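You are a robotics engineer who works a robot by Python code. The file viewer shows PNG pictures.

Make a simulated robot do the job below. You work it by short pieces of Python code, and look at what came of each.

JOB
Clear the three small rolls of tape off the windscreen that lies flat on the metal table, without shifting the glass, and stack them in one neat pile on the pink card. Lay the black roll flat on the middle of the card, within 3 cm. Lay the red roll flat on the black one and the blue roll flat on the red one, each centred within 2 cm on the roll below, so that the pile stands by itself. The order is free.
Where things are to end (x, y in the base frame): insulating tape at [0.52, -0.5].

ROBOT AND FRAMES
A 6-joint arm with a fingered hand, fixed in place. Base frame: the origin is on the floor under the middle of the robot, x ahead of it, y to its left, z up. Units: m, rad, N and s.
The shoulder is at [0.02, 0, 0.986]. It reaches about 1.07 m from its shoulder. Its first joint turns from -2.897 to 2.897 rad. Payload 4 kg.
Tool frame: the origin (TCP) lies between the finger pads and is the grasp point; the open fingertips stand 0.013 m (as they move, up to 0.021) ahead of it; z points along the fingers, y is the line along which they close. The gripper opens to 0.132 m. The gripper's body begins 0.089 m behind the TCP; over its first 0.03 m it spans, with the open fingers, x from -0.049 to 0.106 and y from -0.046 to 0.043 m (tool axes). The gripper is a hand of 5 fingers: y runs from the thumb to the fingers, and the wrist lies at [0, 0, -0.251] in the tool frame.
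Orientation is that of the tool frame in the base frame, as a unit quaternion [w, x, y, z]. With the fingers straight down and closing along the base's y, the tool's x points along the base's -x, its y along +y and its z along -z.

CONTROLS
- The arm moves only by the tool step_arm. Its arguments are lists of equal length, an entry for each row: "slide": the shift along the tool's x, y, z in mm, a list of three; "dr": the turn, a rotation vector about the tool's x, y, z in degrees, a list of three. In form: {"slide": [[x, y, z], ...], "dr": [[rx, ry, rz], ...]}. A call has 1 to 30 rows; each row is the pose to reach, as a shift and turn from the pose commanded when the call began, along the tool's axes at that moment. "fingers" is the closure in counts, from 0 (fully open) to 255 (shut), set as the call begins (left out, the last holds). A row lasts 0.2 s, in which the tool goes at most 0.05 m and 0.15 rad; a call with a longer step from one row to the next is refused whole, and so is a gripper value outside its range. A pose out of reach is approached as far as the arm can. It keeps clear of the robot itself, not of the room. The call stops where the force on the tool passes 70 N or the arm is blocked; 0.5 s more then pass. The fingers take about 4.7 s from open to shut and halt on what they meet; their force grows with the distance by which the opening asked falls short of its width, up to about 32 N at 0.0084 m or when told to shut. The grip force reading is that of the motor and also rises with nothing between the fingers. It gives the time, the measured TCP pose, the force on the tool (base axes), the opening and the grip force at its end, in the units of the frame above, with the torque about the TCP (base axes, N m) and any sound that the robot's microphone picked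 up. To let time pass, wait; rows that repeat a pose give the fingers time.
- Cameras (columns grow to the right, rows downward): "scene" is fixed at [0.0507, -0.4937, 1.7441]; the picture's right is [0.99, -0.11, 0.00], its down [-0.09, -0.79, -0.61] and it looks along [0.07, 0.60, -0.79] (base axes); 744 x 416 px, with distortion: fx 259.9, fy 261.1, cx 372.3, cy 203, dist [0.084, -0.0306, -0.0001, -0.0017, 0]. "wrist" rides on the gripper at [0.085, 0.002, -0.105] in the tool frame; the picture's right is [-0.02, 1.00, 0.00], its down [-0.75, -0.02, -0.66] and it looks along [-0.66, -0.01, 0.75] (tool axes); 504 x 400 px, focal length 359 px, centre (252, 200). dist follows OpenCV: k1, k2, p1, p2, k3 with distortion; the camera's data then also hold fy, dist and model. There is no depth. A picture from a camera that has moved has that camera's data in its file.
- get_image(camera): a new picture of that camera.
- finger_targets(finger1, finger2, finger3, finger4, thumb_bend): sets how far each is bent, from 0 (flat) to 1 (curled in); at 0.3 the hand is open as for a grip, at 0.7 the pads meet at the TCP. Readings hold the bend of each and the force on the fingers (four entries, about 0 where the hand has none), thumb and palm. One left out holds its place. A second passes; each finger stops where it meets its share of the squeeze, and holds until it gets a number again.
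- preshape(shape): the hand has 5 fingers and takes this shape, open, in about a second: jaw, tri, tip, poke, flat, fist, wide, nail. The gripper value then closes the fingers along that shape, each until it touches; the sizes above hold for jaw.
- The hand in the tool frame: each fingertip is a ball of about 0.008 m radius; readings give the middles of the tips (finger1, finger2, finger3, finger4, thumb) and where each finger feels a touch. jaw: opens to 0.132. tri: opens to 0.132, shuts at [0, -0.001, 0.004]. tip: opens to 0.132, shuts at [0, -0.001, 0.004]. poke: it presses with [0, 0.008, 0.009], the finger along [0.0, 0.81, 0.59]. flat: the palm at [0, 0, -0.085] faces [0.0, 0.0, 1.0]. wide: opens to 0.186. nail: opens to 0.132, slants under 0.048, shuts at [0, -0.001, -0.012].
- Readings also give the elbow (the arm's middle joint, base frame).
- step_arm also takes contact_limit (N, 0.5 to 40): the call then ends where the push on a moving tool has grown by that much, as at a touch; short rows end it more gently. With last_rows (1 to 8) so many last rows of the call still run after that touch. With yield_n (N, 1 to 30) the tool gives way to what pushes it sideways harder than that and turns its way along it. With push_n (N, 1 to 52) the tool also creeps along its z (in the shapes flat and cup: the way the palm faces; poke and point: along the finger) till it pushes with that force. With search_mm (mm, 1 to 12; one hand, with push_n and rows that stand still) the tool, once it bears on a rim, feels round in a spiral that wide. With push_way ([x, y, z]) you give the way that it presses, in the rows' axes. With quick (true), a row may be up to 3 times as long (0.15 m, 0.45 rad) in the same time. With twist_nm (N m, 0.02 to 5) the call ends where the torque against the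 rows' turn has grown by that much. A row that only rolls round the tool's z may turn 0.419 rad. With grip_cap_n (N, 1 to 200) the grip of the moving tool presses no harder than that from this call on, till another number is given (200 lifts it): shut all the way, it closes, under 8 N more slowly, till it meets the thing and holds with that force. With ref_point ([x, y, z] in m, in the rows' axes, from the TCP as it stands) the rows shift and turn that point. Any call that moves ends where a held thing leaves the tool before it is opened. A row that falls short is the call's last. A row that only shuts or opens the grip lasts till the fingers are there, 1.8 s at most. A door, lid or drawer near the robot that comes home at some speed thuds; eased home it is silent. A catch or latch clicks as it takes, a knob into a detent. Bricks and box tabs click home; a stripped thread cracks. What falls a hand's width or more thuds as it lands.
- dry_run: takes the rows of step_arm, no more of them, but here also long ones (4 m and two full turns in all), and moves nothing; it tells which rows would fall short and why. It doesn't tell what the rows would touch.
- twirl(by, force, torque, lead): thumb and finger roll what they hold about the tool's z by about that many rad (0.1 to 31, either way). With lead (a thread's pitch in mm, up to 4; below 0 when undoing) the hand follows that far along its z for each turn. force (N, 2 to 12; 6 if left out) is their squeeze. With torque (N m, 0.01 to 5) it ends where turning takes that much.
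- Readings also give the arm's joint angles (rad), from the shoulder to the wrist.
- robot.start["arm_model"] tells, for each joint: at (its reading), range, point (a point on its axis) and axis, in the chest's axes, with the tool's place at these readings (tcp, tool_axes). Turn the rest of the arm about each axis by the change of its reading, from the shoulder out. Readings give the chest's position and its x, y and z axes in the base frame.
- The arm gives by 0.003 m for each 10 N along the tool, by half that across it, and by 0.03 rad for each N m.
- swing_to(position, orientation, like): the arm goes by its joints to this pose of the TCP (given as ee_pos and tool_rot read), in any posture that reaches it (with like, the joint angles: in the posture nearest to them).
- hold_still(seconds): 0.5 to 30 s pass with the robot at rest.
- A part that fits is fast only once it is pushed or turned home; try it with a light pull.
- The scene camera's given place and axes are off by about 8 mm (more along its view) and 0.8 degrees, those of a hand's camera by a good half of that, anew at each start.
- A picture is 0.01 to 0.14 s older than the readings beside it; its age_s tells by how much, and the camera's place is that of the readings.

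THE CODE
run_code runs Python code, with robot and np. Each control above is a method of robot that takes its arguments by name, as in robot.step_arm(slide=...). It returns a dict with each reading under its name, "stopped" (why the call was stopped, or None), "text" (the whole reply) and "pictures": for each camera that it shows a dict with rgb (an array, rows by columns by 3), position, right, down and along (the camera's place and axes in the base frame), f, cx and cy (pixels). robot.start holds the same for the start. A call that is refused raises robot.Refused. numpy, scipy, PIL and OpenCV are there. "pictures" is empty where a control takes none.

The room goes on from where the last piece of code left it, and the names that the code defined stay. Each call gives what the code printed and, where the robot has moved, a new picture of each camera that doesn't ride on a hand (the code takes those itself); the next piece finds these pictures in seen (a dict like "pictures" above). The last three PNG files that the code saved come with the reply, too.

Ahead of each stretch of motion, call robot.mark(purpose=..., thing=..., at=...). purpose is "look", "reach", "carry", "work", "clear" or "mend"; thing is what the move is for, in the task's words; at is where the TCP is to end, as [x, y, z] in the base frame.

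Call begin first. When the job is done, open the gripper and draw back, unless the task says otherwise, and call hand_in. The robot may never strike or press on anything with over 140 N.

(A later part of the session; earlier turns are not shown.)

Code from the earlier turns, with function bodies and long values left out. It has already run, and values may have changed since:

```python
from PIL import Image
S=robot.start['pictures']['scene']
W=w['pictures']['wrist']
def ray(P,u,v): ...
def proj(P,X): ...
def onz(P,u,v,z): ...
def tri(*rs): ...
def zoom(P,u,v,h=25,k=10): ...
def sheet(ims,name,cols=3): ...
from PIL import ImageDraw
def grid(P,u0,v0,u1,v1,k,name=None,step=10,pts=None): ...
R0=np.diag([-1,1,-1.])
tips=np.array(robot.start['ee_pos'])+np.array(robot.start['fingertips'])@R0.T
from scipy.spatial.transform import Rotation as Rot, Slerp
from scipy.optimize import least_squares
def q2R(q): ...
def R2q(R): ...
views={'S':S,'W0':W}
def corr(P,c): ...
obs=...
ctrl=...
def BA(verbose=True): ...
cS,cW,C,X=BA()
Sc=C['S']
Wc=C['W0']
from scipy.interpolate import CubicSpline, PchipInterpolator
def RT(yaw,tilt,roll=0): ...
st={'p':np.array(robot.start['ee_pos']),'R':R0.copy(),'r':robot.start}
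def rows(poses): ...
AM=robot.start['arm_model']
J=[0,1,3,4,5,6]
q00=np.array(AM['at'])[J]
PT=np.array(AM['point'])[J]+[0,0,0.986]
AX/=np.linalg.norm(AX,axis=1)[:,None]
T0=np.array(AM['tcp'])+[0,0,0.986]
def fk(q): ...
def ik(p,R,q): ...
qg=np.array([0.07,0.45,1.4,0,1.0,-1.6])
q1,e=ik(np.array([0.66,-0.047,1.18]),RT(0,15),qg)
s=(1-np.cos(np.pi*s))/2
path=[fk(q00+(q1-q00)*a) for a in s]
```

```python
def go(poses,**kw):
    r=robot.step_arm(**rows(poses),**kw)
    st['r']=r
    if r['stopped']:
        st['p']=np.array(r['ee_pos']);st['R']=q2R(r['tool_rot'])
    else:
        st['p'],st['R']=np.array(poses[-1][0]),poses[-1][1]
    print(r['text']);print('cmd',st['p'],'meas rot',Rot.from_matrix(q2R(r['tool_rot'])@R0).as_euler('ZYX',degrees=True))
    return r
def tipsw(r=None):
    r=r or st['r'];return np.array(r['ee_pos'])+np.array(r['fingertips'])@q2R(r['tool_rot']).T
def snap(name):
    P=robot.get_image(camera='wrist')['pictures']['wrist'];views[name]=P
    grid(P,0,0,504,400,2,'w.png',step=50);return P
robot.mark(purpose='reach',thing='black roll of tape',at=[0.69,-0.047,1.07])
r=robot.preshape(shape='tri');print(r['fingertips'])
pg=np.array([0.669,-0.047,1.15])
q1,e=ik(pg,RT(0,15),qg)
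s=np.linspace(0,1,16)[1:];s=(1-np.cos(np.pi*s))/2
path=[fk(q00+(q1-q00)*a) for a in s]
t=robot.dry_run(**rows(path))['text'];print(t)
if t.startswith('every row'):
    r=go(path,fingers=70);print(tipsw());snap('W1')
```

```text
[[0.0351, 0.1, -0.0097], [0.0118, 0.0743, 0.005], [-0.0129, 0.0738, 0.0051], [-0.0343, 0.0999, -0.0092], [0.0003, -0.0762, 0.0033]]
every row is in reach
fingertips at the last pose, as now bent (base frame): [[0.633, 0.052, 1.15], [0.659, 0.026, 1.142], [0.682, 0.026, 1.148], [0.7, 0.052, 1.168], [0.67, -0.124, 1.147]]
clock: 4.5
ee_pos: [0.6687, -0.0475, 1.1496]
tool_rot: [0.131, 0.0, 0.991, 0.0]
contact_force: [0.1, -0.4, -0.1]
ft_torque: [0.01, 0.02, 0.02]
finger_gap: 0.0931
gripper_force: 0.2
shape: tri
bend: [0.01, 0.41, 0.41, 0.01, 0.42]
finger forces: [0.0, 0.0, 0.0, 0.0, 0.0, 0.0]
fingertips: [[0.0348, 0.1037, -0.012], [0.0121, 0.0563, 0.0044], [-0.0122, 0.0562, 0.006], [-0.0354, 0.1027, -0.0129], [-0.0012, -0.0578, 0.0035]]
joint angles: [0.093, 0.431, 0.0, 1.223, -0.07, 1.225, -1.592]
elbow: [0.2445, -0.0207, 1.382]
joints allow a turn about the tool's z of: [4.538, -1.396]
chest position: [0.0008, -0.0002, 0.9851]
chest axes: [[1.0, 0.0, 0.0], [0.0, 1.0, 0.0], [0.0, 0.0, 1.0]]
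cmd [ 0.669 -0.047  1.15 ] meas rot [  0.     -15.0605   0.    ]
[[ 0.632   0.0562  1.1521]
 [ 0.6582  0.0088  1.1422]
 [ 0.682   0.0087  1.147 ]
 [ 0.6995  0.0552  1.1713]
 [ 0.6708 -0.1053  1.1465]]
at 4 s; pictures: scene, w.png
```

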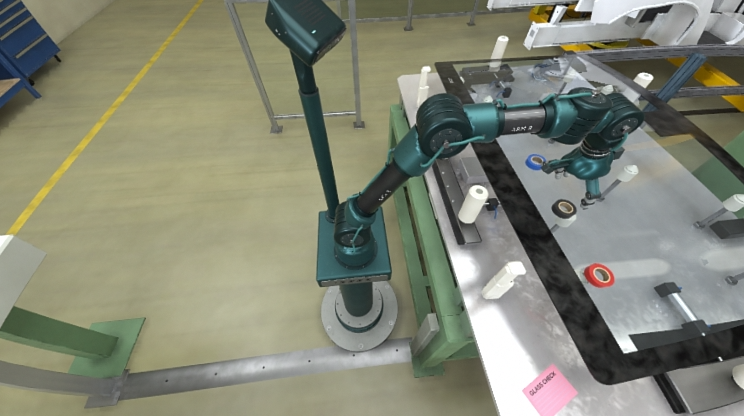

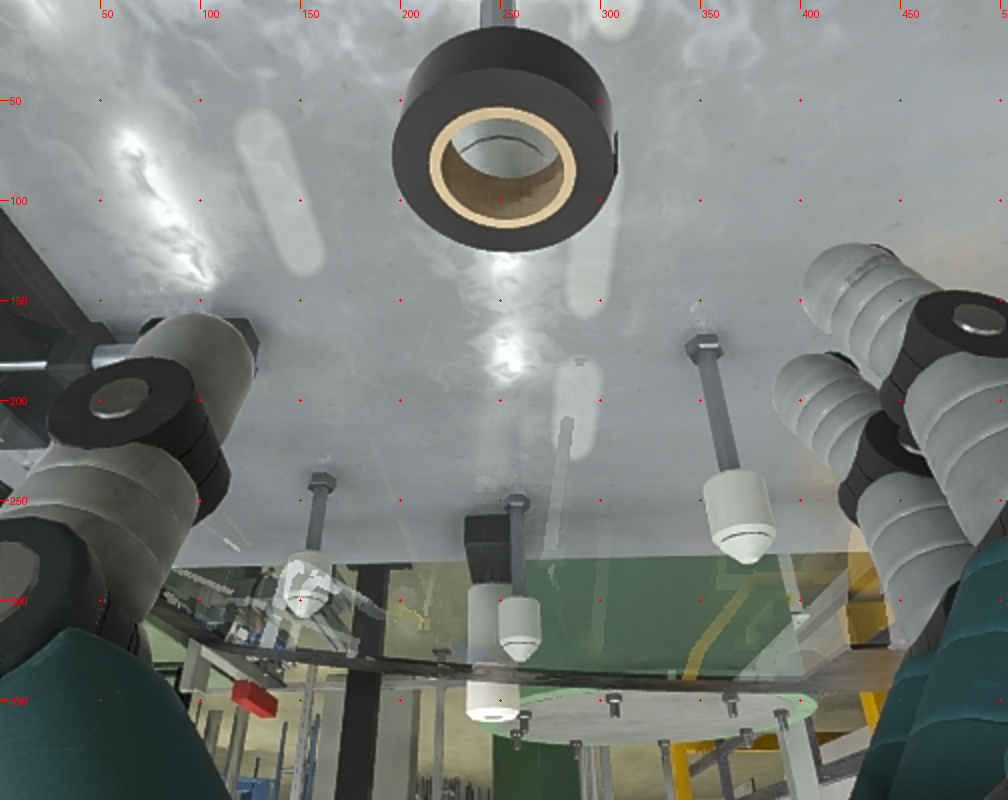

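```python
from scipy.ndimage import map_coordinates, gaussian_filter
from scipy.spatial import ConvexHull
W1=views['W1']
def circ(c,n,r,N=72):
    n=np.array(n,float);n/=np.linalg.norm(n);a=np.cross([0,1,0],n);a/=np.linalg.norm(a);b=np.cross(n,a);t=np.linspace(0,2*np.pi,N,endpoint=False)
    return np.array(c)+r*(np.outer(np.cos(t),a)+np.outer(np.sin(t),b))
def samp(P,uv):
    im=P['rgb'].astype(float);return np.stack([map_coordinates(im[...,k],[uv[...,1]-.5,uv[...,0]-.5],order=1,mode='nearest') for k in range(3)],-1)
def snapedge(P,pts,w=3,sign=0):
    T=np.roll(pts,-1,0)-np.roll(pts,1,0);N=np.c_[T[:,1],-T[:,0]];N/=np.linalg.norm(N,axis=1)[:,None]
    if np.mean(np.sum(N*(pts-pts.mean(0)),1))<0:N=-N
    t=np.arange(-w-.5,w+.51,.25);v=samp(P,pts[:,None]+N[:,None]*t[None,:,None])
    d=v[:,4:]-v[:,:-4];g=np.linalg.norm(d,axis=2) if sign==0 else np.maximum(sign*d.mean(2),0);tt=t[2:-2];out=[];gs=[]
    for i in range(len(pts)):
        k=g[i].argmax();m=np.abs(tt-tt[k])<=1;ww=g[i][m]**2+1e-9
        out.append(pts[i]+N[i]*np.sum(ww*tt[m])/ww.sum());gs.append(g[i][k])
    return np.array(out),np.array(gs)
def resample(poly,N):
    p=np.r_[poly,poly[:1]];s=np.r_[0,np.cumsum(np.linalg.norm(np.diff(p,axis=0),axis=1))];t=np.linspace(0,s[-1],N,endpoint=False)
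    return np.c_[np.interp(t,s,p[:,0]),np.interp(t,s,p[:,1])]
def curves(P,m,N=120):
    c=m[:3];n=np.array([m[3],m[4],1]);n/=np.linalg.norm(n)
    a=proj(P,np.r_[circ(c,n,m[5],N),circ(c-n*m[7],n,m[5],N)])
    return a[ConvexHull(a).vertices],proj(P,circ(c,n,m[6],N))
def sdist(poly,pts):
    T=np.roll(poly,-1,0)-poly;N=np.c_[T[:,1],-T[:,0]];N/=np.linalg.norm(N,axis=1)[:,None]
    if np.mean(np.sum(N*(poly-poly.mean(0)),1))<0:N=-N
    return np.max(np.einsum('pjk,jk->pj',pts[:,None]-poly[None],N),1)
def cam(k): return corr(views[k],cS if k.startswith('S') else cW)
edges={}
def getedges(name,k,m,w=3):
    P=cam(k);s,c=curves(P,m);N=48 if k.startswith('W') else 24
    a,ga=snapedge(P,resample(s,N),w);b,gb=snapedge(P,resample(c,N),w,-1)
    ok=lambda a:(a[:,0]>2)&(a[:,1]>2)&(a[:,0]<P['rgb'].shape[1]-2)&(a[:,1]<P['rgb'].shape[0]-2)
    edges.setdefault(name,{})[k]=(a[(ga>15)&ok(a)],b[(gb>8)&ok(b)])
def show(name,m,ks):
    ims=[]
    for k in ks:
        P=cam(k);s,c=curves(P,m);ce=s.mean(0);h=int(np.ptp(s,axis=0).max()*.65)+3;kk=max(1,200//h);u0,v0=int(ce[0])-h,int(ce[1])-h
        im=Image.fromarray(P['rgb']).crop((u0,v0,u0+2*h,v0+2*h)).resize((2*h*kk,2*h*kk),Image.BICUBIC);d=ImageDraw.Draw(im)
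        for cv in (s,c): d.line([tuple((p-[u0,v0])*kk) for p in np.r_[cv,cv[:1]]],fill=(0,255,0))
        for e in edges.get(name,{}).get(k,()):
            for p in (e-[u0,v0])*kk: d.ellipse([p[0]-1,p[1]-1,p[0]+1,p[1]+1],fill=(255,0,255))
        ims.append(im)
    return ims
obs['pinbase']['W1']=(352.5,173.5);obs['pintop']['W1']=(375,281);obs['black']['W1']=(251.3,85.5)
obs['pintop3']={'S':(567,206),'W1':(251,88)};del obs['pintop3']
obs['pinbase3']={'S':(698,224.7),'W0':(195.5,346),'W1':(258.7,250)}
obs['pinbase4']={'S':(731.3,280),'W0':(121.5,337.5),'W1':(160.7,240.5)}
cS,cW,C,X=BA()
M={'black':np.r_[X['black'],0,0,0.031,0.02,0.02],'blue':np.r_[X['blue'],0,0,0.031,0.02,0.022]}
for k in ('S','W0','W1'): getedges('black',k,M['black'],4 if k=='W1' else 1.5)
for k in ('S','W0'): getedges('blue',k,M['blue'],1.5)
sheet(show('black',M['black'],['S','W0','W1'])+show('blue',M['blue'],['S','W0']),'z.png')
```

```text
scene [-0.0036 -0.0013  0.0024] [ 0.1399 -0.9714 -0.4248] wrist [-0.0011 -0.0009  0.0079] [-0.0218 -0.0996  0.4383] cost 9.503936280742776
blue [0.6948 0.1519 1.0739] [0.0048 0.0044 0.0048] {'S': [0.0, -0.0], 'W0': [-0.0, -0.1]}
black [ 0.6957 -0.0476  1.0602] [0.0044 0.0036 0.0046] {'S': [0.2, -0.2], 'W0': [0.1, -0.0], 'W1': [-0.0, -0.1]}
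post [0.4522 0.0398 1.0654] [0.0034 0.0037 0.0044] {'S': [-0.2, 0.1], 'W0': [0.0, 0.2]}
pinbase [1.0382 0.1117 0.861 ] [0.0087 0.0056 0.0073] {'S': [-0.1, 0.1], 'W0': [-0.0, -0.4], 'W1': [0.0, 0.5]}
pintop [1.0377 0.1116 1.0436] [0.0074 0.0053 0.0049] {'S': [0.3, -1.2], 'W0': [-0.9, 0.1], 'W1': [0.1, -1.2]}
screw1 [0.4318 0.1329 0.8968] [0.0038 0.0042 0.0062] {'S': [0.2, -0.0], 'W0': [0.0, -0.2]}
screw2 [0.432  0.2128 0.8965] [0.0039 0.0047 0.0068] {'S': [0.1, -0.0], 'W0': [0.0, -0.1]}
screw3 [0.4312 0.2912 0.898 ] [0.0041 0.0055 0.0077] {'S': [0.1, -0.0], 'W0': [0.0, -0.0]}
pc1 [ 0.4796 -0.0576  0.8951] [0.0041 0.0039 0.0058] {'S': [-0.7, 0.2], 'W0': [-0.0, 0.8]}
pc2 [ 0.4247 -0.0577  0.8926] [0.0038 0.0038 0.0057] {'S': [0.5, -0.1], 'W0': [0.1, -0.5]}
box1 [0.5366 0.2547 0.8968] [0.0049 0.0052 0.0072] {'S': [-0.2, 0.1], 'W0': [-0.0, 0.2]}
box2 [0.5304 0.3652 0.9066] [0.0056 0.0068 0.0087] {'S': [-0.3, 0.1], 'W0': [-0.0, 0.3]}
pinbase2 [1.0363 0.4813 0.855 ] [0.0119 0.0094 0.0104] {'S': [-0.1, 0.2], 'W0': [0.1, 0.4]}
pintop2 [1.0231 0.4733 1.0483] [0.0099 0.0083 0.0072] {'S': [0.0, -0.1], 'W0': [-0.0, -0.1]}
pinbase3 [ 1.3207 -0.0457  0.8606] [0.0121 0.0053 0.0076] {'S': [-0.1, 0.3], 'W0': [0.1, -0.6], 'W1': [0.1, 1.0]}
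pinbase4 [ 1.2608 -0.2581  0.8609] [0.0107 0.0047 0.0068] {'S': [-0.1, 0.2], 'W0': [-0.1, -0.6], 'W1': [0.3, 0.9]}
at 4 s; pictures: z.png
```

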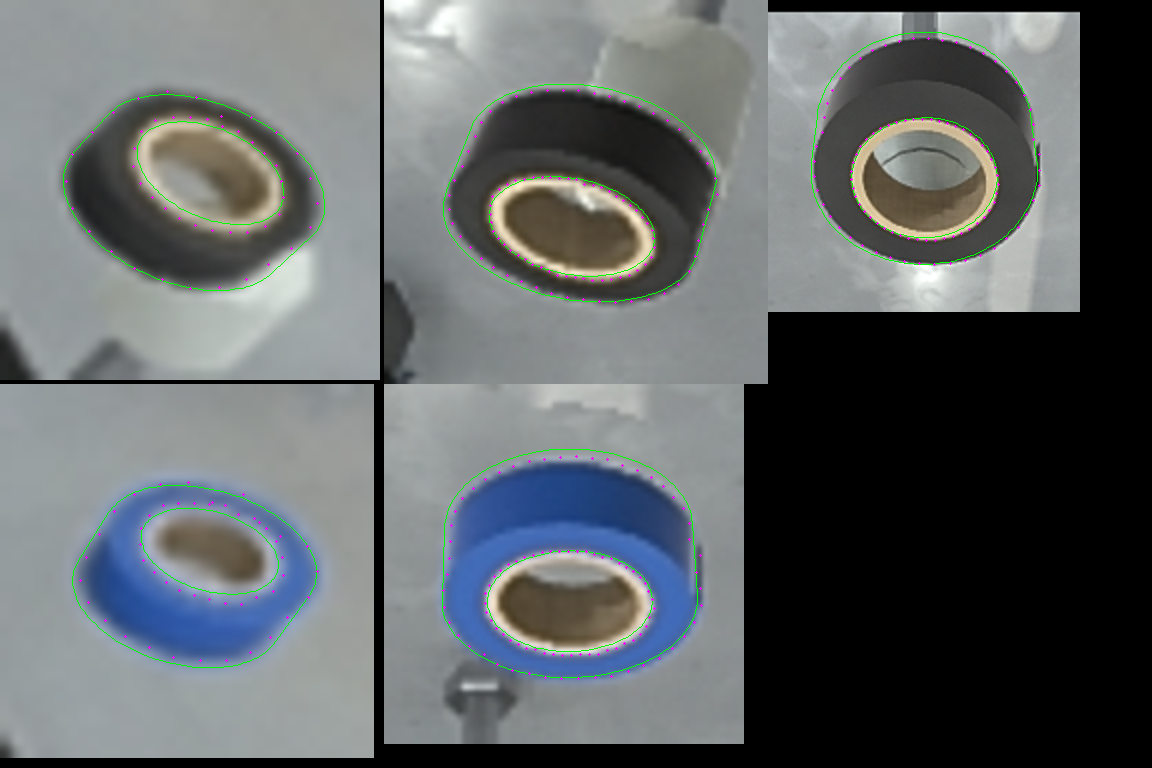

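```python
def fitroll(name,ks,it=3,w=2,fix=None):
    m=M[name].copy()
    for i in range(it):
        for k in ks: getedges(name,k,m,(w+2 if (i==0 and k not in('S','W0')) else 1.5 if k=='S' else w))
        def res(x):
            r=[]
            for k in ks:
                s,c=curves(cam(k),x);a,b=edges[name][k]
                r+= [sdist(s,a),(sdist(c,b)-(x[8] if k.startswith('S') else 0))]
            r.append([x[8]])
            if fix: r+=[[(x[j]-v)/s] for j,(v,s) in fix.items()]
            return np.concatenate(r)
        o=least_squares(res,np.r_[m[:8],0],loss='soft_l1',f_scale=.3,x_scale=[.001]*3+[.02]*2+[.001]*3+[.3]);m=o.x[:8]
    M[name]=m;print(name,m,'rms',np.sqrt(np.mean(o.fun**2)))
    return m
fitroll('black',['S','W0','W1']);fitroll('blue',['S','W0'])
M['red']=np.r_[onz(cam('S'),601.8,275,1.03),0,-0.1,0.033,0.02,0.019]
fitroll('red',['S'],fix={2:(1.03,.001)})
sheet(show('black',M['black'],['S','W0','W1'])+show('blue',M['blue'],['S','W0'])+show('red',M['red'],['S']),'z.png')
im=grid(W1,0,100,504,300,3,step=50);d=ImageDraw.Draw(im)
tt=np.array(st['r']['ee_pos'])+np.array([[.012,.0562,.005],[-.012,.0562,.005],[0,-.058,.0033]])@q2R(st['r']['tool_rot']).T
for P,col in ((W1,(255,0,0)),(cam('W1'),(0,255,0))):
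    for t in tt:
        cv=proj(P,circ(t,t-P['position'],.008));d.line([tuple((p-[0,100])*3) for p in cv],fill=col)
im.save('a.png')
```

```text
black [ 0.6961 -0.0476  1.0605 -0.0014 -0.0843  0.0305  0.0203  0.019 ] rms 0.3045102814433899
blue [ 0.6955  0.1517  1.0739 -0.0134 -0.0507  0.0304  0.0205  0.0189] rms 0.24686191207370756
red [ 0.6946 -0.2549  1.03   -0.0035 -0.1607  0.0302  0.0209  0.0199] rms 0.14059538952568382
at 4 s; pictures: z.png, a.png
```

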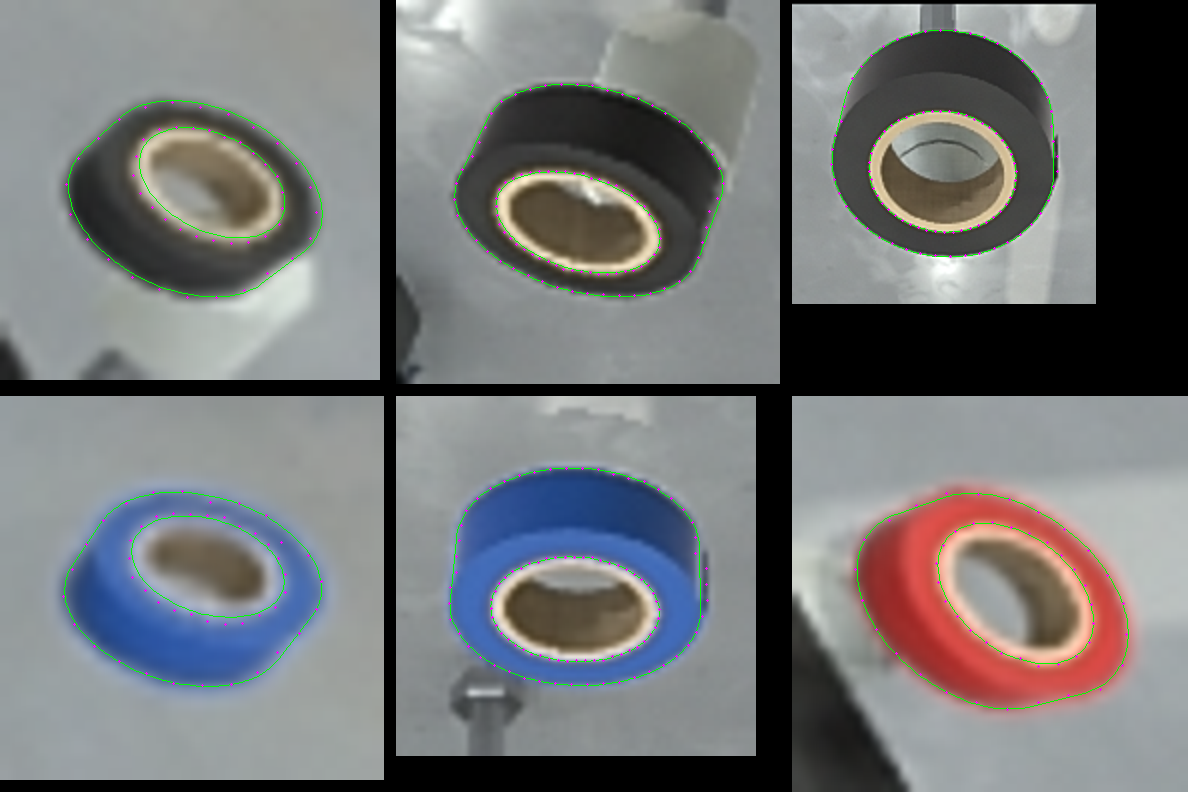

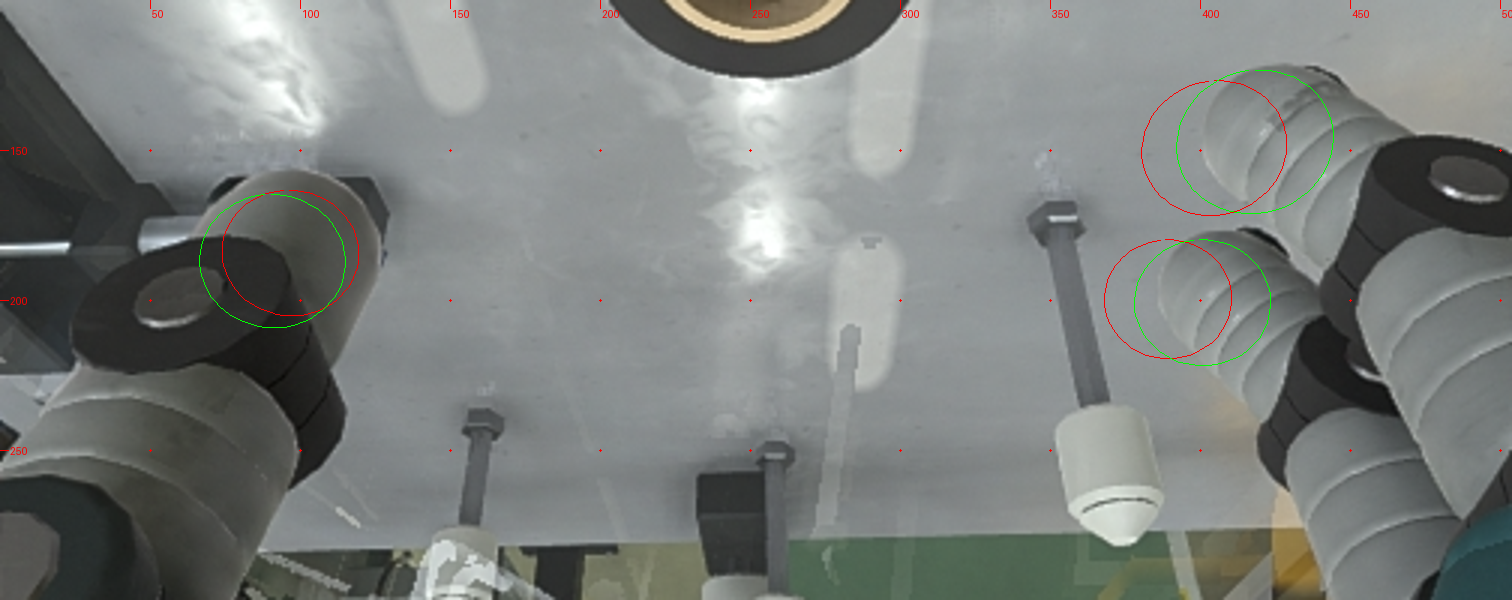

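```python
ctrl+=[('W1',tt[0],(428,145),3),('W1',tt[1],(408,198),3),('W1',tt[2],(101,180),3)]
cS,cW,C,X=BA()
M['black'][:3]=X['black'];M['blue'][:3]=X['blue']
fitroll('black',['S','W0','W1']);fitroll('blue',['S','W0'])
M['red'][:3]=onz(cam('S'),601.8,275,1.03)
fitroll('red',['S'],fix={5:(M['black'][5],.0001)})
Sc=cam('S')
print('card',[onz(Sc,*p,.857)[:2] for p in [(550,391.6),(553,363.6),(522,390.6),(578.2,392.6)]])
for z in (0.95,0.97,0.99):
    print('glass edge',z,[onz(Sc,400+p[0]/3,p[1]/3,z)[:2] for p in [(560,1110),(590,1145),(630,1153),(760,1125)]])
```

```text
scene [-0.0046 -0.0024  0.0002] [ 0.0071 -0.8949 -0.3756] wrist [-0.0042  0.0005  0.0074] [ 0.0182 -0.15    0.3624] cost 11.004043227596206
blue [0.6943 0.1485 1.0756] [0.0039 0.0021 0.0037] {'S': [0.0, -0.0], 'W0': [-0.0, -0.1]}
black [ 0.6954 -0.0509  1.0621] [0.0029 0.0009 0.0034] {'S': [0.3, -0.1], 'W0': [-0.1, -0.1], 'W1': [0.1, -0.2]}
post [0.452  0.0366 1.0677] [0.0021 0.0016 0.0032] {'S': [-0.0, 0.0], 'W0': [0.0, 0.0]}
pinbase [1.0389 0.1081 0.8616] [0.0073 0.0036 0.0064] {'S': [-0.1, 0.1], 'W0': [0.0, -0.4], 'W1': [0.0, 0.5]}
pintop [1.0383 0.1083 1.0443] [0.0062 0.0032 0.0038] {'S': [0.3, -1.1], 'W0': [-0.8, 0.1], 'W1': [0.1, -1.2]}
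screw1 [0.4317 0.1292 0.8991] [0.0025 0.0022 0.0053] {'S': [0.3, -0.0], 'W0': [0.0, -0.3]}
screw2 [0.4319 0.2089 0.8986] [0.0028 0.0026 0.0061] {'S': [0.2, -0.0], 'W0': [0.0, -0.1]}
screw3 [0.4311 0.2871 0.9   ] [0.0031 0.0035 0.007 ] {'S': [0.1, -0.0], 'W0': [0.0, -0.1]}
pc1 [ 0.4794 -0.0609  0.8975] [0.0026 0.0022 0.0045] {'S': [-0.6, 0.2], 'W0': [-0.0, 0.6]}
pc2 [ 0.4247 -0.0611  0.895 ] [0.0024 0.0023 0.0045] {'S': [0.7, -0.1], 'W0': [0.1, -0.7]}
box1 [0.5363 0.2507 0.8987] [0.0039 0.0032 0.0066] {'S': [-0.2, 0.1], 'W0': [-0.0, 0.2]}
box2 [0.5303 0.361  0.9082] [0.0048 0.005  0.0082] {'S': [-0.3, 0.1], 'W0': [-0.0, 0.3]}
pinbase2 [1.0379 0.4783 0.8544] [0.0111 0.008  0.0098] {'S': [-0.1, 0.3], 'W0': [0.1, 0.4]}
pintop2 [1.0243 0.4704 1.0483] [0.0091 0.0067 0.0065] {'S': [0.0, -0.0], 'W0': [-0.0, -0.0]}
pinbase3 [ 1.3227 -0.0494  0.8608] [0.0103 0.0032 0.0068] {'S': [-0.1, 0.3], 'W0': [0.2, -0.5], 'W1': [0.1, 1.1]}
pinbase4 [ 1.2623 -0.2621  0.8616] [0.0087 0.0027 0.0059] {'S': [-0.1, 0.2], 'W0': [-0.1, -0.6], 'W1': [0.3, 0.9]}
black [ 0.696  -0.051   1.0622 -0.0007 -0.0825  0.0304  0.0202  0.019 ] rms 0.309612035099981
blue [ 0.6951  0.1483  1.0756 -0.0129 -0.0492  0.0304  0.0204  0.0189] rms 0.21927027221050996
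red [ 0.6987 -0.2563  1.027  -0.0031 -0.1589  0.0304  0.021   0.02  ] rms 0.13375170647069673
card [array([ 0.5174, -0.4935]), array([ 0.5585, -0.4337]), array([ 0.4447, -0.4856]), array([ 0.5901, -0.5015])]
glass edge 0.95 [array([ 0.5798, -0.4591]), array([ 0.5895, -0.4838]), array([ 0.6179, -0.4916]), array([ 0.7352, -0.4838])]
glass edge 0.97 [array([ 0.5664, -0.4599]), array([ 0.5758, -0.484 ]), array([ 0.6036, -0.4916]), array([ 0.7179, -0.484 ])]
glass edge 0.99 [array([ 0.5529, -0.4607]), array([ 0.5622, -0.4841]), array([ 0.5892, -0.4916]), array([ 0.7005, -0.4841])]
at 4 s; pictures: none, as the robot has not moved
```

```python
def line(p,R,n,ease=True):
    s=np.linspace(0,1,n+1)[1:]
    if ease: s=(1-np.cos(np.pi*s))/2
    sl=Slerp([0,1],Rot.from_matrix([st['R'],R]))
    return [(st['p']+(np.array(p)-st['p'])*a,sl(a).as_matrix()) for a in s]
def nrm(m): n=np.array([m[3],m[4],1.]);return n/np.linalg.norm(n)
def align(a,b):
    v=np.cross(a,b);s=np.linalg.norm(v)
    return np.eye(3) if s<1e-9 else Rot.from_rotvec(v/s*np.arctan2(s,a@b)).as_matrix()
Z=np.array([0,0,1.])
def grasp_pose(m,yaw,tilt=12,below=0.007):
    n=nrm(m);R=align(Z,n)@RT(yaw,tilt,1.3)
    return m[:3]-n*below-R@np.array([0,-0.001,0.004]),R,n
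pG,RG_,nG=grasp_pose(M['black'],0)
print(pG)
r=go(line(pG+nG*0.012,RG_,6))
r=go(line(pG,RG_,3,False),contact_limit=3)
print(tipsw());snap('W2')
getedges('black','W2',M['black'],6)
sheet(show('black',M['black'],['W2']),'z.png',1)
```

```text
[ 0.6952 -0.0499  1.0592]
clock: 6.0
ee_pos: [0.696, -0.0516, 1.0707]
tool_rot: [0.106, 0.006, 0.993, 0.052]
contact_force: [-0.4, -0.5, -0.4]
ft_torque: [0.04, 0.0, -0.02]
finger_gap: 0.0931
gripper_force: 0.1
shape: tri
bend: [0.01, 0.41, 0.41, 0.01, 0.42]
finger forces: [0.0, 0.0, 0.0, 0.1, 0.0, 0.0]
fingertips: [[0.0348, 0.1037, -0.012], [0.0121, 0.0563, 0.0044], [-0.0122, 0.0562, 0.006], [-0.0354, 0.1027, -0.0129], [-0.0012, -0.0578, 0.0035]]
joint angles: [0.168, 0.555, 0.0, 1.232, -0.333, 1.14, -1.407]
elbow: [0.2905, -0.0473, 1.3512]
joints allow a turn about the tool's z of: [4.363, -1.571]
chest position: [0.0008, -0.0003, 0.9851]
chest axes: [[1.0, 0.0, 0.0], [0.0, 1.0, 0.0001], [0.0, -0.0001, 1.0]]
cmd [ 0.6952 -0.0508  1.0712] meas rot [ -1.3444 -12.1157   6.138 ]
clock: 7.0
ee_pos: [0.6948, -0.0505, 1.0583]
tool_rot: [0.107, 0.005, 0.993, 0.054]
contact_force: [-0.1, 0.4, -0.2]
ft_torque: [0.02, 0.02, 0.02]
finger_gap: 0.0931
gripper_force: 0.0
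shape: tri
bend: [0.01, 0.41, 0.41, 0.01, 0.42]
finger forces: [0.1, 0.0, 0.0, 0.0, 0.0, 0.0]
fingertips: [[0.0348, 0.1037, -0.012], [0.0121, 0.0563, 0.0044], [-0.0122, 0.0562, 0.006], [-0.0354, 0.1027, -0.0129], [-0.0012, -0.0578, 0.0035]]
joint angles: [0.164, 0.557, 0.0, 1.262, -0.314, 1.108, -1.429]
elbow: [0.2889, -0.0478, 1.3516]
joints allow a turn about the tool's z of: [4.363, -1.571]
chest position: [0.0008, -0.0002, 0.9851]
chest axes: [[1.0, 0.0, 0.0], [0.0, 1.0, 0.0], [0.0, 0.0, 1.0]]
cmd [ 0.6952 -0.0499  1.0592] meas rot [ -1.2592 -12.2319   6.3604]
[[ 0.6581  0.0521  1.0738]
 [ 0.6838  0.0062  1.0576]
 [ 0.7079  0.0057  1.0611]
 [ 0.7265  0.0495  1.0894]
 [ 0.6968 -0.1076  1.0489]]
at 7 s; pictures: scene, w.png, z.png
```

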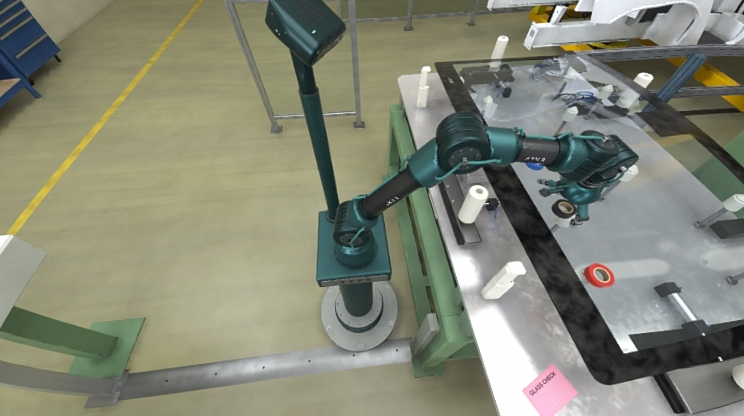

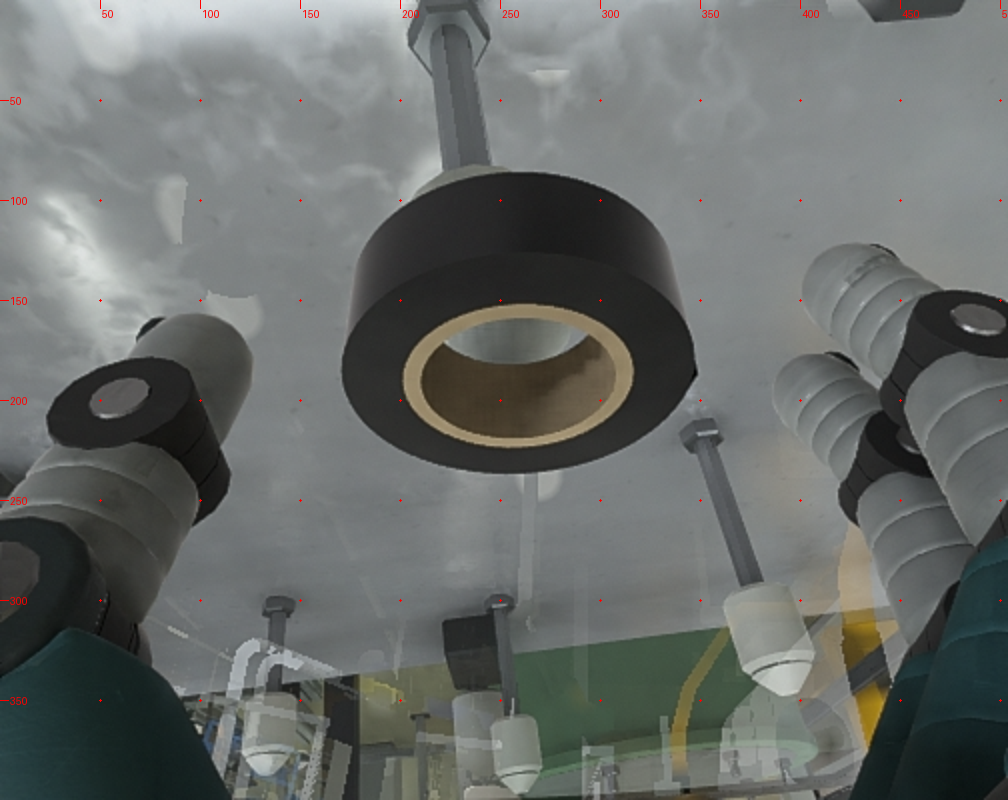

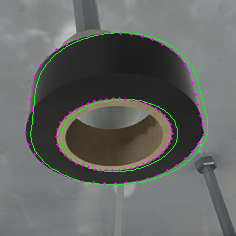

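```python
mb=M['black'].copy()
FIX={5:(0.0304,1e-5),7:(0.019,1e-4)}
m=fitroll('black',['W2'],it=4,fix=FIX).copy()
n=nrm(mb);T=tipsw();print('tip heights under top',(T-m[:3])@n,'offset',(T[1]+T[2])/4+T[4]/2-m[:3])
fitroll('black',['S','W0','W1','W2'])
sheet(show('black',M['black'],['W1','W2']),'z.png',2)
```

```text
black [ 0.6965 -0.0527  1.0613  0.0004 -0.0856  0.0304  0.0201  0.019 ] rms 0.3139579694608815
tip heights under top [ 0.0039 -0.0086 -0.005   0.0196 -0.0079] offset [-0.0002  0.0019 -0.0072]
black [ 0.6978 -0.0522  1.0603 -0.0002 -0.0805  0.0307  0.0204  0.0193] rms 0.8411862671497452
at 7 s; pictures: z.png
```

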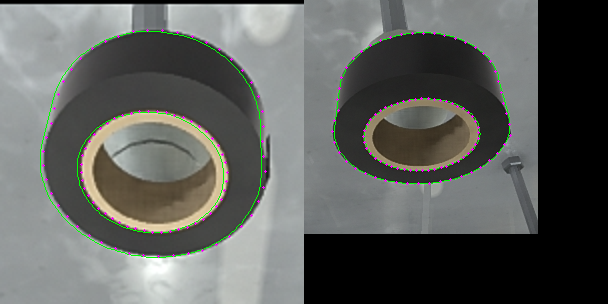

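```python
M['black']=m
p=st['p']+np.array([0,-0.0012,-0.0006])
r=go([(p,st['R'])]*2,fingers=255,grip_cap_n=10)
snap('W3')
```

```text
clock: 7.9
ee_pos: [0.6947, -0.0516, 1.0589]
tool_rot: [0.106, 0.006, 0.993, 0.052]
contact_force: [-1.0, 0.2, 0.5]
ft_torque: [0.02, 0.01, -0.01]
finger_gap: 0.0779
gripper_force: 0.1
shape: tri
bend: [0.01, 0.48, 0.48, 0.01, 0.44]
finger forces: [0.1, 0.0, 0.1, 0.1, 0.1, 0.0]
fingertips: [[0.0348, 0.1037, -0.012], [0.0113, 0.0443, 0.0046], [-0.0116, 0.044, 0.005], [-0.0354, 0.1027, -0.0129], [-0.0002, -0.0525, 0.0031]]
joint angles: [0.166, 0.557, 0.0, 1.262, -0.314, 1.108, -1.431]
elbow: [0.2889, -0.0478, 1.3516]
joints allow a turn about the tool's z of: [4.363, -1.571]
chest position: [0.0008, -0.0002, 0.9851]
chest axes: [[1.0, 0.0, 0.0], [0.0, 1.0, 0.0], [0.0, 0.0, 1.0]]
cmd [ 0.6952 -0.0511  1.0586] meas rot [ -1.3444 -12.1157   6.138 ]
at 8 s; pictures: scene, w.png
```

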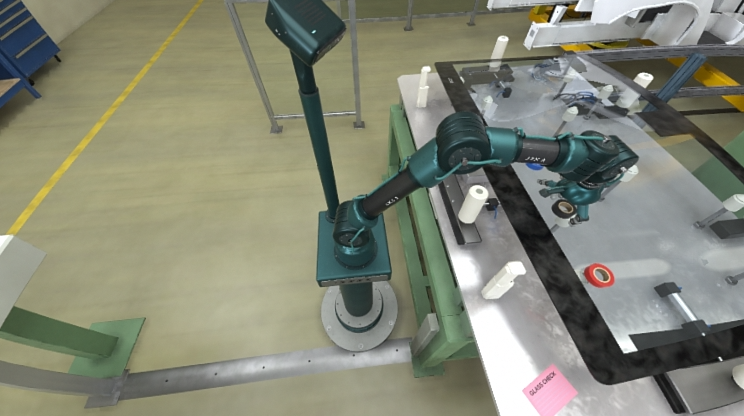

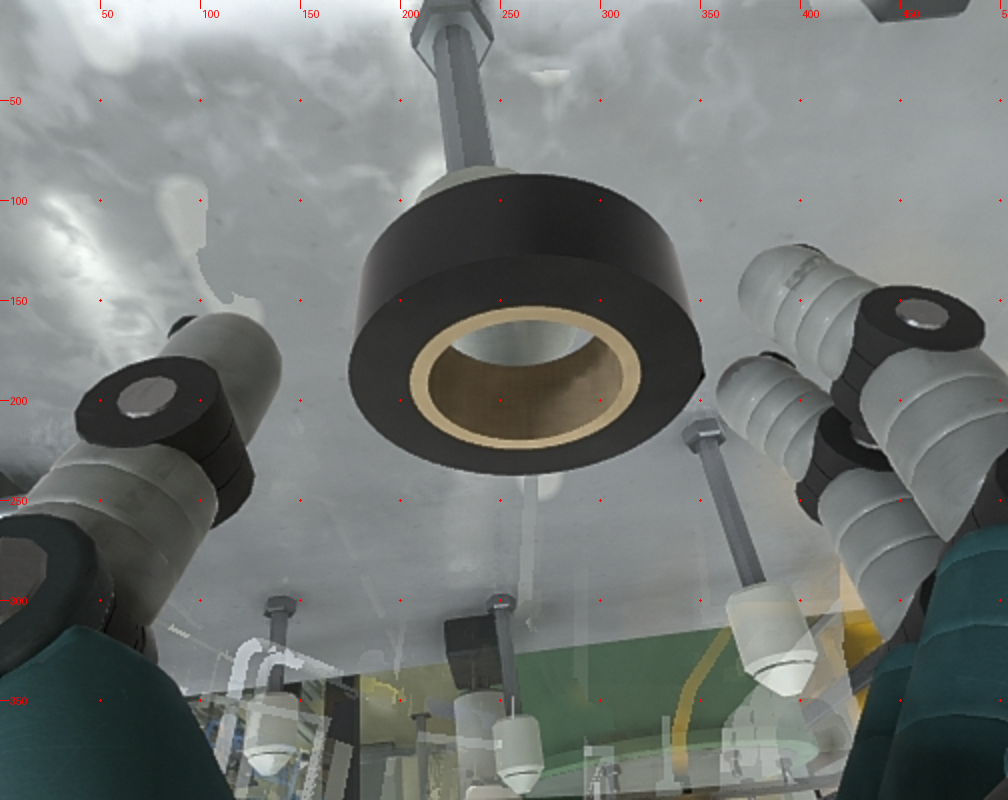

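```python
r=go([(st['p'],st['R'])]*5,fingers=255,grip_cap_n=10)
snap('W3')
```

```text
clock: 10.2
ee_pos: [0.6947, -0.0516, 1.0588]
tool_rot: [0.106, 0.006, 0.993, 0.052]
contact_force: [0.7, 0.4, -1.1]
mean force: [0.03, 0.0, 0.01]
ft_torque: [0.0, 0.0, -0.01]
finger_gap: 0.0536
gripper_force: 9.9
shape: tri
bend: [0.23, 0.57, 0.56, 0.23, 0.51]
finger forces: [0.1, 4.6, 5.2, 0.0, 9.3, 0.0]
fingertips: [[0.0347, 0.0812, 0.0022], [0.0118, 0.0305, 0.0047], [-0.012, 0.0324, 0.0044], [-0.0346, 0.0811, 0.0022], [0.0001, -0.0409, 0.003]]
touch: [-, [0.0101, 0.0238, 0.0051], [-0.0102, 0.0259, 0.0053], -, [-0.002, -0.0336, 0.0032]]
joint angles: [0.166, 0.557, 0.0, 1.264, -0.314, 1.108, -1.431]
elbow: [0.2889, -0.0478, 1.3516]
joints allow a turn about the tool's z of: [4.363, -1.571]
chest position: [0.0008, -0.0002, 0.9851]
chest axes: [[1.0, 0.0, 0.0], [0.0, 1.0, 0.0], [0.0, 0.0, 1.0]]
cmd [ 0.6952 -0.0511  1.0586] meas rot [ -1.3444 -12.1157   6.138 ]
at 10 s; pictures: scene, w.png
```

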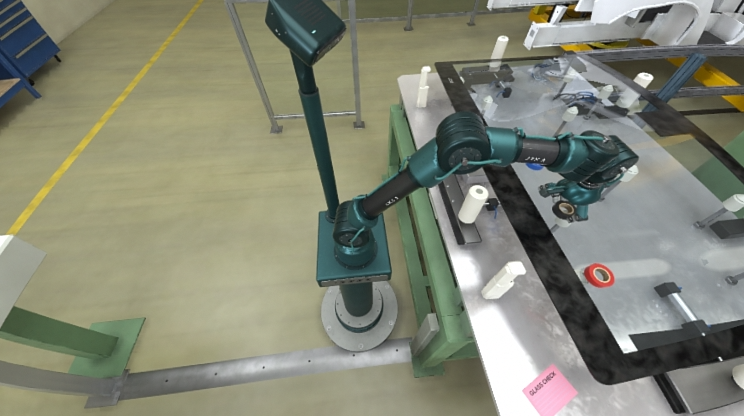

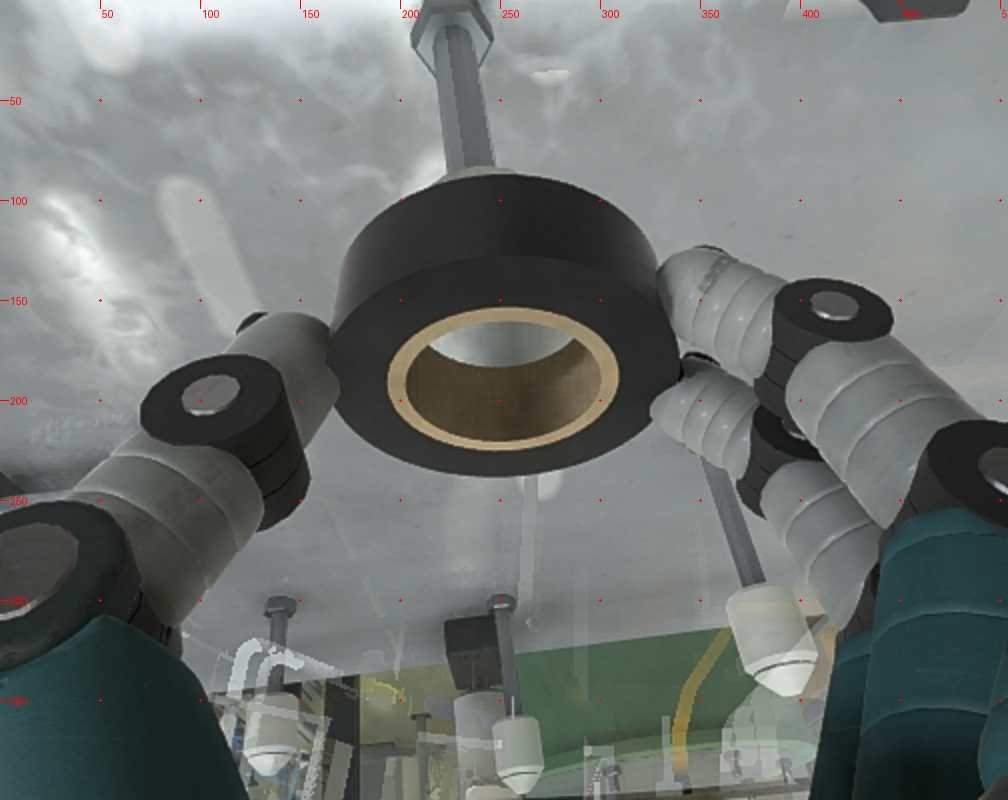

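```python
def inhand(name,k,m0=None):
    r=st['r'];R=q2R(r['tool_rot']);p=np.array(r['ee_pos'])
    if m0 is not None:
        n=R@m0[1];M[name]=np.r_[p+R@m0[0],n[0]/n[2],n[1]/n[2],0.0304,0.0202,0.019]
    m=fitroll(name,[k],it=4,fix=FIX)
    c,n=R.T@(m[:3]-p),R.T@nrm(m);print('in tool',c,n);return c,n
H0=(np.array([0.0005,-0.004,-0.0025]),np.array([-0.208,0.023,-0.978]))
hb=inhand('black','W3',H0)
def spline(wps,Rs,n):
    P=np.array([st['p']]+[np.array(p) for p in wps]);d=np.r_[0,np.cumsum(np.linalg.norm(np.diff(P,axis=0),axis=1))]
    cs=PchipInterpolator(d,P);rv=np.array([Rot.from_matrix(R@st['R'].T).as_rotvec() for R in [st['R']]+list(Rs)]);cr=PchipInterpolator(d,rv)
    s=np.linspace(0,1,n+1)[1:];s=(1-np.cos(np.pi*s))/2*d[-1]
    return [(cs(a),Rot.from_rotvec(cr(a)).as_matrix()@st['R']) for a in s]
def check(path,show=True):
    q=np.array(st['r']['joint angles'])[J];pp=st['p'];out=[]
    for p,R in path:
        q2,e=ik(p,R,q);out.append(np.r_[p,np.linalg.norm(p-pp),q2[3:],np.abs(q2-q).max(),e]);q=q2;pp=p
    if show: print(np.array(out).round(3))
    t=robot.dry_run(**rows(path))['text'];print(t.split('\n')[0]);return t.startswith('every row') and np.array(out)[:,-2].max()<0.2
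path=spline([st['p']+nG*0.025,[0.675,-0.11,1.112],[0.60,-0.30,1.108],[0.515,-0.46,1.07],[0.48,-0.502,1.035]],[st['R'],RT(-2,12,4),RT(-5,12,1.3),RT(-3,12,1.3),RT(0,12,1.3)],20)
if check(path):
    robot.mark(purpose='carry',thing='black roll of tape',at=[0.515,-0.497,0.874])
    r=go(path);snap('W4');hb=inhand('black','W4',hb)
```

```text
black [ 0.6965 -0.0572  1.0616 -0.0003 -0.0767  0.0304  0.0201  0.019 ] rms 0.4755338927722276
in tool [-0.0025 -0.0052 -0.0029] [-0.2108  0.0282 -0.9771]
[[ 0.695 -0.051  1.063  0.004 -0.318  1.121 -1.428  0.013  0.   ]
 [ 0.695 -0.052  1.074  0.011 -0.34   1.15  -1.407  0.029  0.   ]
 [ 0.695 -0.054  1.087  0.013 -0.373  1.184 -1.38   0.036  0.   ]
 [ 0.69  -0.069  1.1    0.021 -0.384  1.216 -1.382  0.032  0.   ]
 [ 0.679 -0.099  1.111  0.033 -0.362  1.236 -1.43   0.048  0.   ]
 [ 0.668 -0.129  1.112  0.032 -0.337  1.232 -1.487  0.057  0.   ]
 [ 0.656 -0.162  1.112  0.036 -0.317  1.226 -1.544  0.058  0.   ]
 [ 0.642 -0.2    1.111  0.04  -0.304  1.222 -1.601  0.059  0.   ]
 [ 0.626 -0.239  1.11   0.042 -0.306  1.22  -1.653  0.066  0.   ]
 [ 0.609 -0.279  1.109  0.043 -0.327  1.222 -1.695  0.071  0.   ]
 [ 0.592 -0.318  1.107  0.042 -0.372  1.228 -1.725  0.075  0.   ]
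 [ 0.574 -0.356  1.102  0.042 -0.417  1.232 -1.758  0.074  0.   ]
 [ 0.556 -0.391  1.094  0.041 -0.456  1.232 -1.795  0.068  0.   ]
 [ 0.538 -0.423  1.084  0.037 -0.486  1.23  -1.835  0.059  0.   ]
 [ 0.523 -0.449  1.075  0.032 -0.506  1.225 -1.875  0.049  0.   ]
 [ 0.508 -0.469  1.065  0.026 -0.515  1.218 -1.918  0.043  0.   ]
 [ 0.496 -0.484  1.053  0.022 -0.509  1.202 -1.973  0.055  0.   ]
 [ 0.487 -0.494  1.043  0.017 -0.502  1.187 -2.019  0.046  0.   ]
 [ 0.482 -0.5    1.037  0.01  -0.496  1.178 -2.048  0.029  0.   ]
 [ 0.48  -0.502  1.035  0.003 -0.495  1.175 -2.057  0.01   0.   ]]
every row is in reach
clock: 14.5
ee_pos: [0.4804, -0.503, 1.0356]
tool_rot: [0.104, 0.0, 0.994, 0.011]
contact_force: [0.6, 0.7, -1.5]
ft_torque: [0.0, -0.01, 0.03]
finger_gap: 0.0536
gripper_force: 9.8
shape: tri
bend: [0.25, 0.57, 0.56, 0.25, 0.51]
finger forces: [0.1, 4.6, 4.9, 0.0, 9.3, 0.0]
fingertips: [[0.0347, 0.0799, 0.0041], [0.0118, 0.0305, 0.0047], [-0.012, 0.0324, 0.0044], [-0.0358, 0.0779, 0.0036], [0.0001, -0.0409, 0.003]]
touch: [-, [0.01, 0.0237, 0.0049], [-0.0103, 0.0258, 0.0045], -, [-0.0021, -0.0338, 0.0027]]
joint angles: [0.956, 0.641, 0.0, 1.176, -0.501, 1.178, -2.051]
elbow: [0.1982, -0.2483, 1.3258]
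joints allow a turn about the tool's z of: [5.061, -0.873]
chest position: [0.0008, -0.0002, 0.9851]
chest axes: [[1.0, 0.0, 0.0], [0.0, 1.0, 0.0], [0.0, 0.0, 1.0]]
cmd [ 0.48  -0.502  1.035] meas rot [ -0.1341 -11.9445   1.2821]
black [ 0.4797 -0.507   1.0393  0.0516  0.0023  0.0304  0.0195  0.0199] rms 1.190101136111018
in tool [-0.0001 -0.004  -0.0038] [-0.2571  0.024  -0.9661]
at 15 s; pictures: scene, w.png
```

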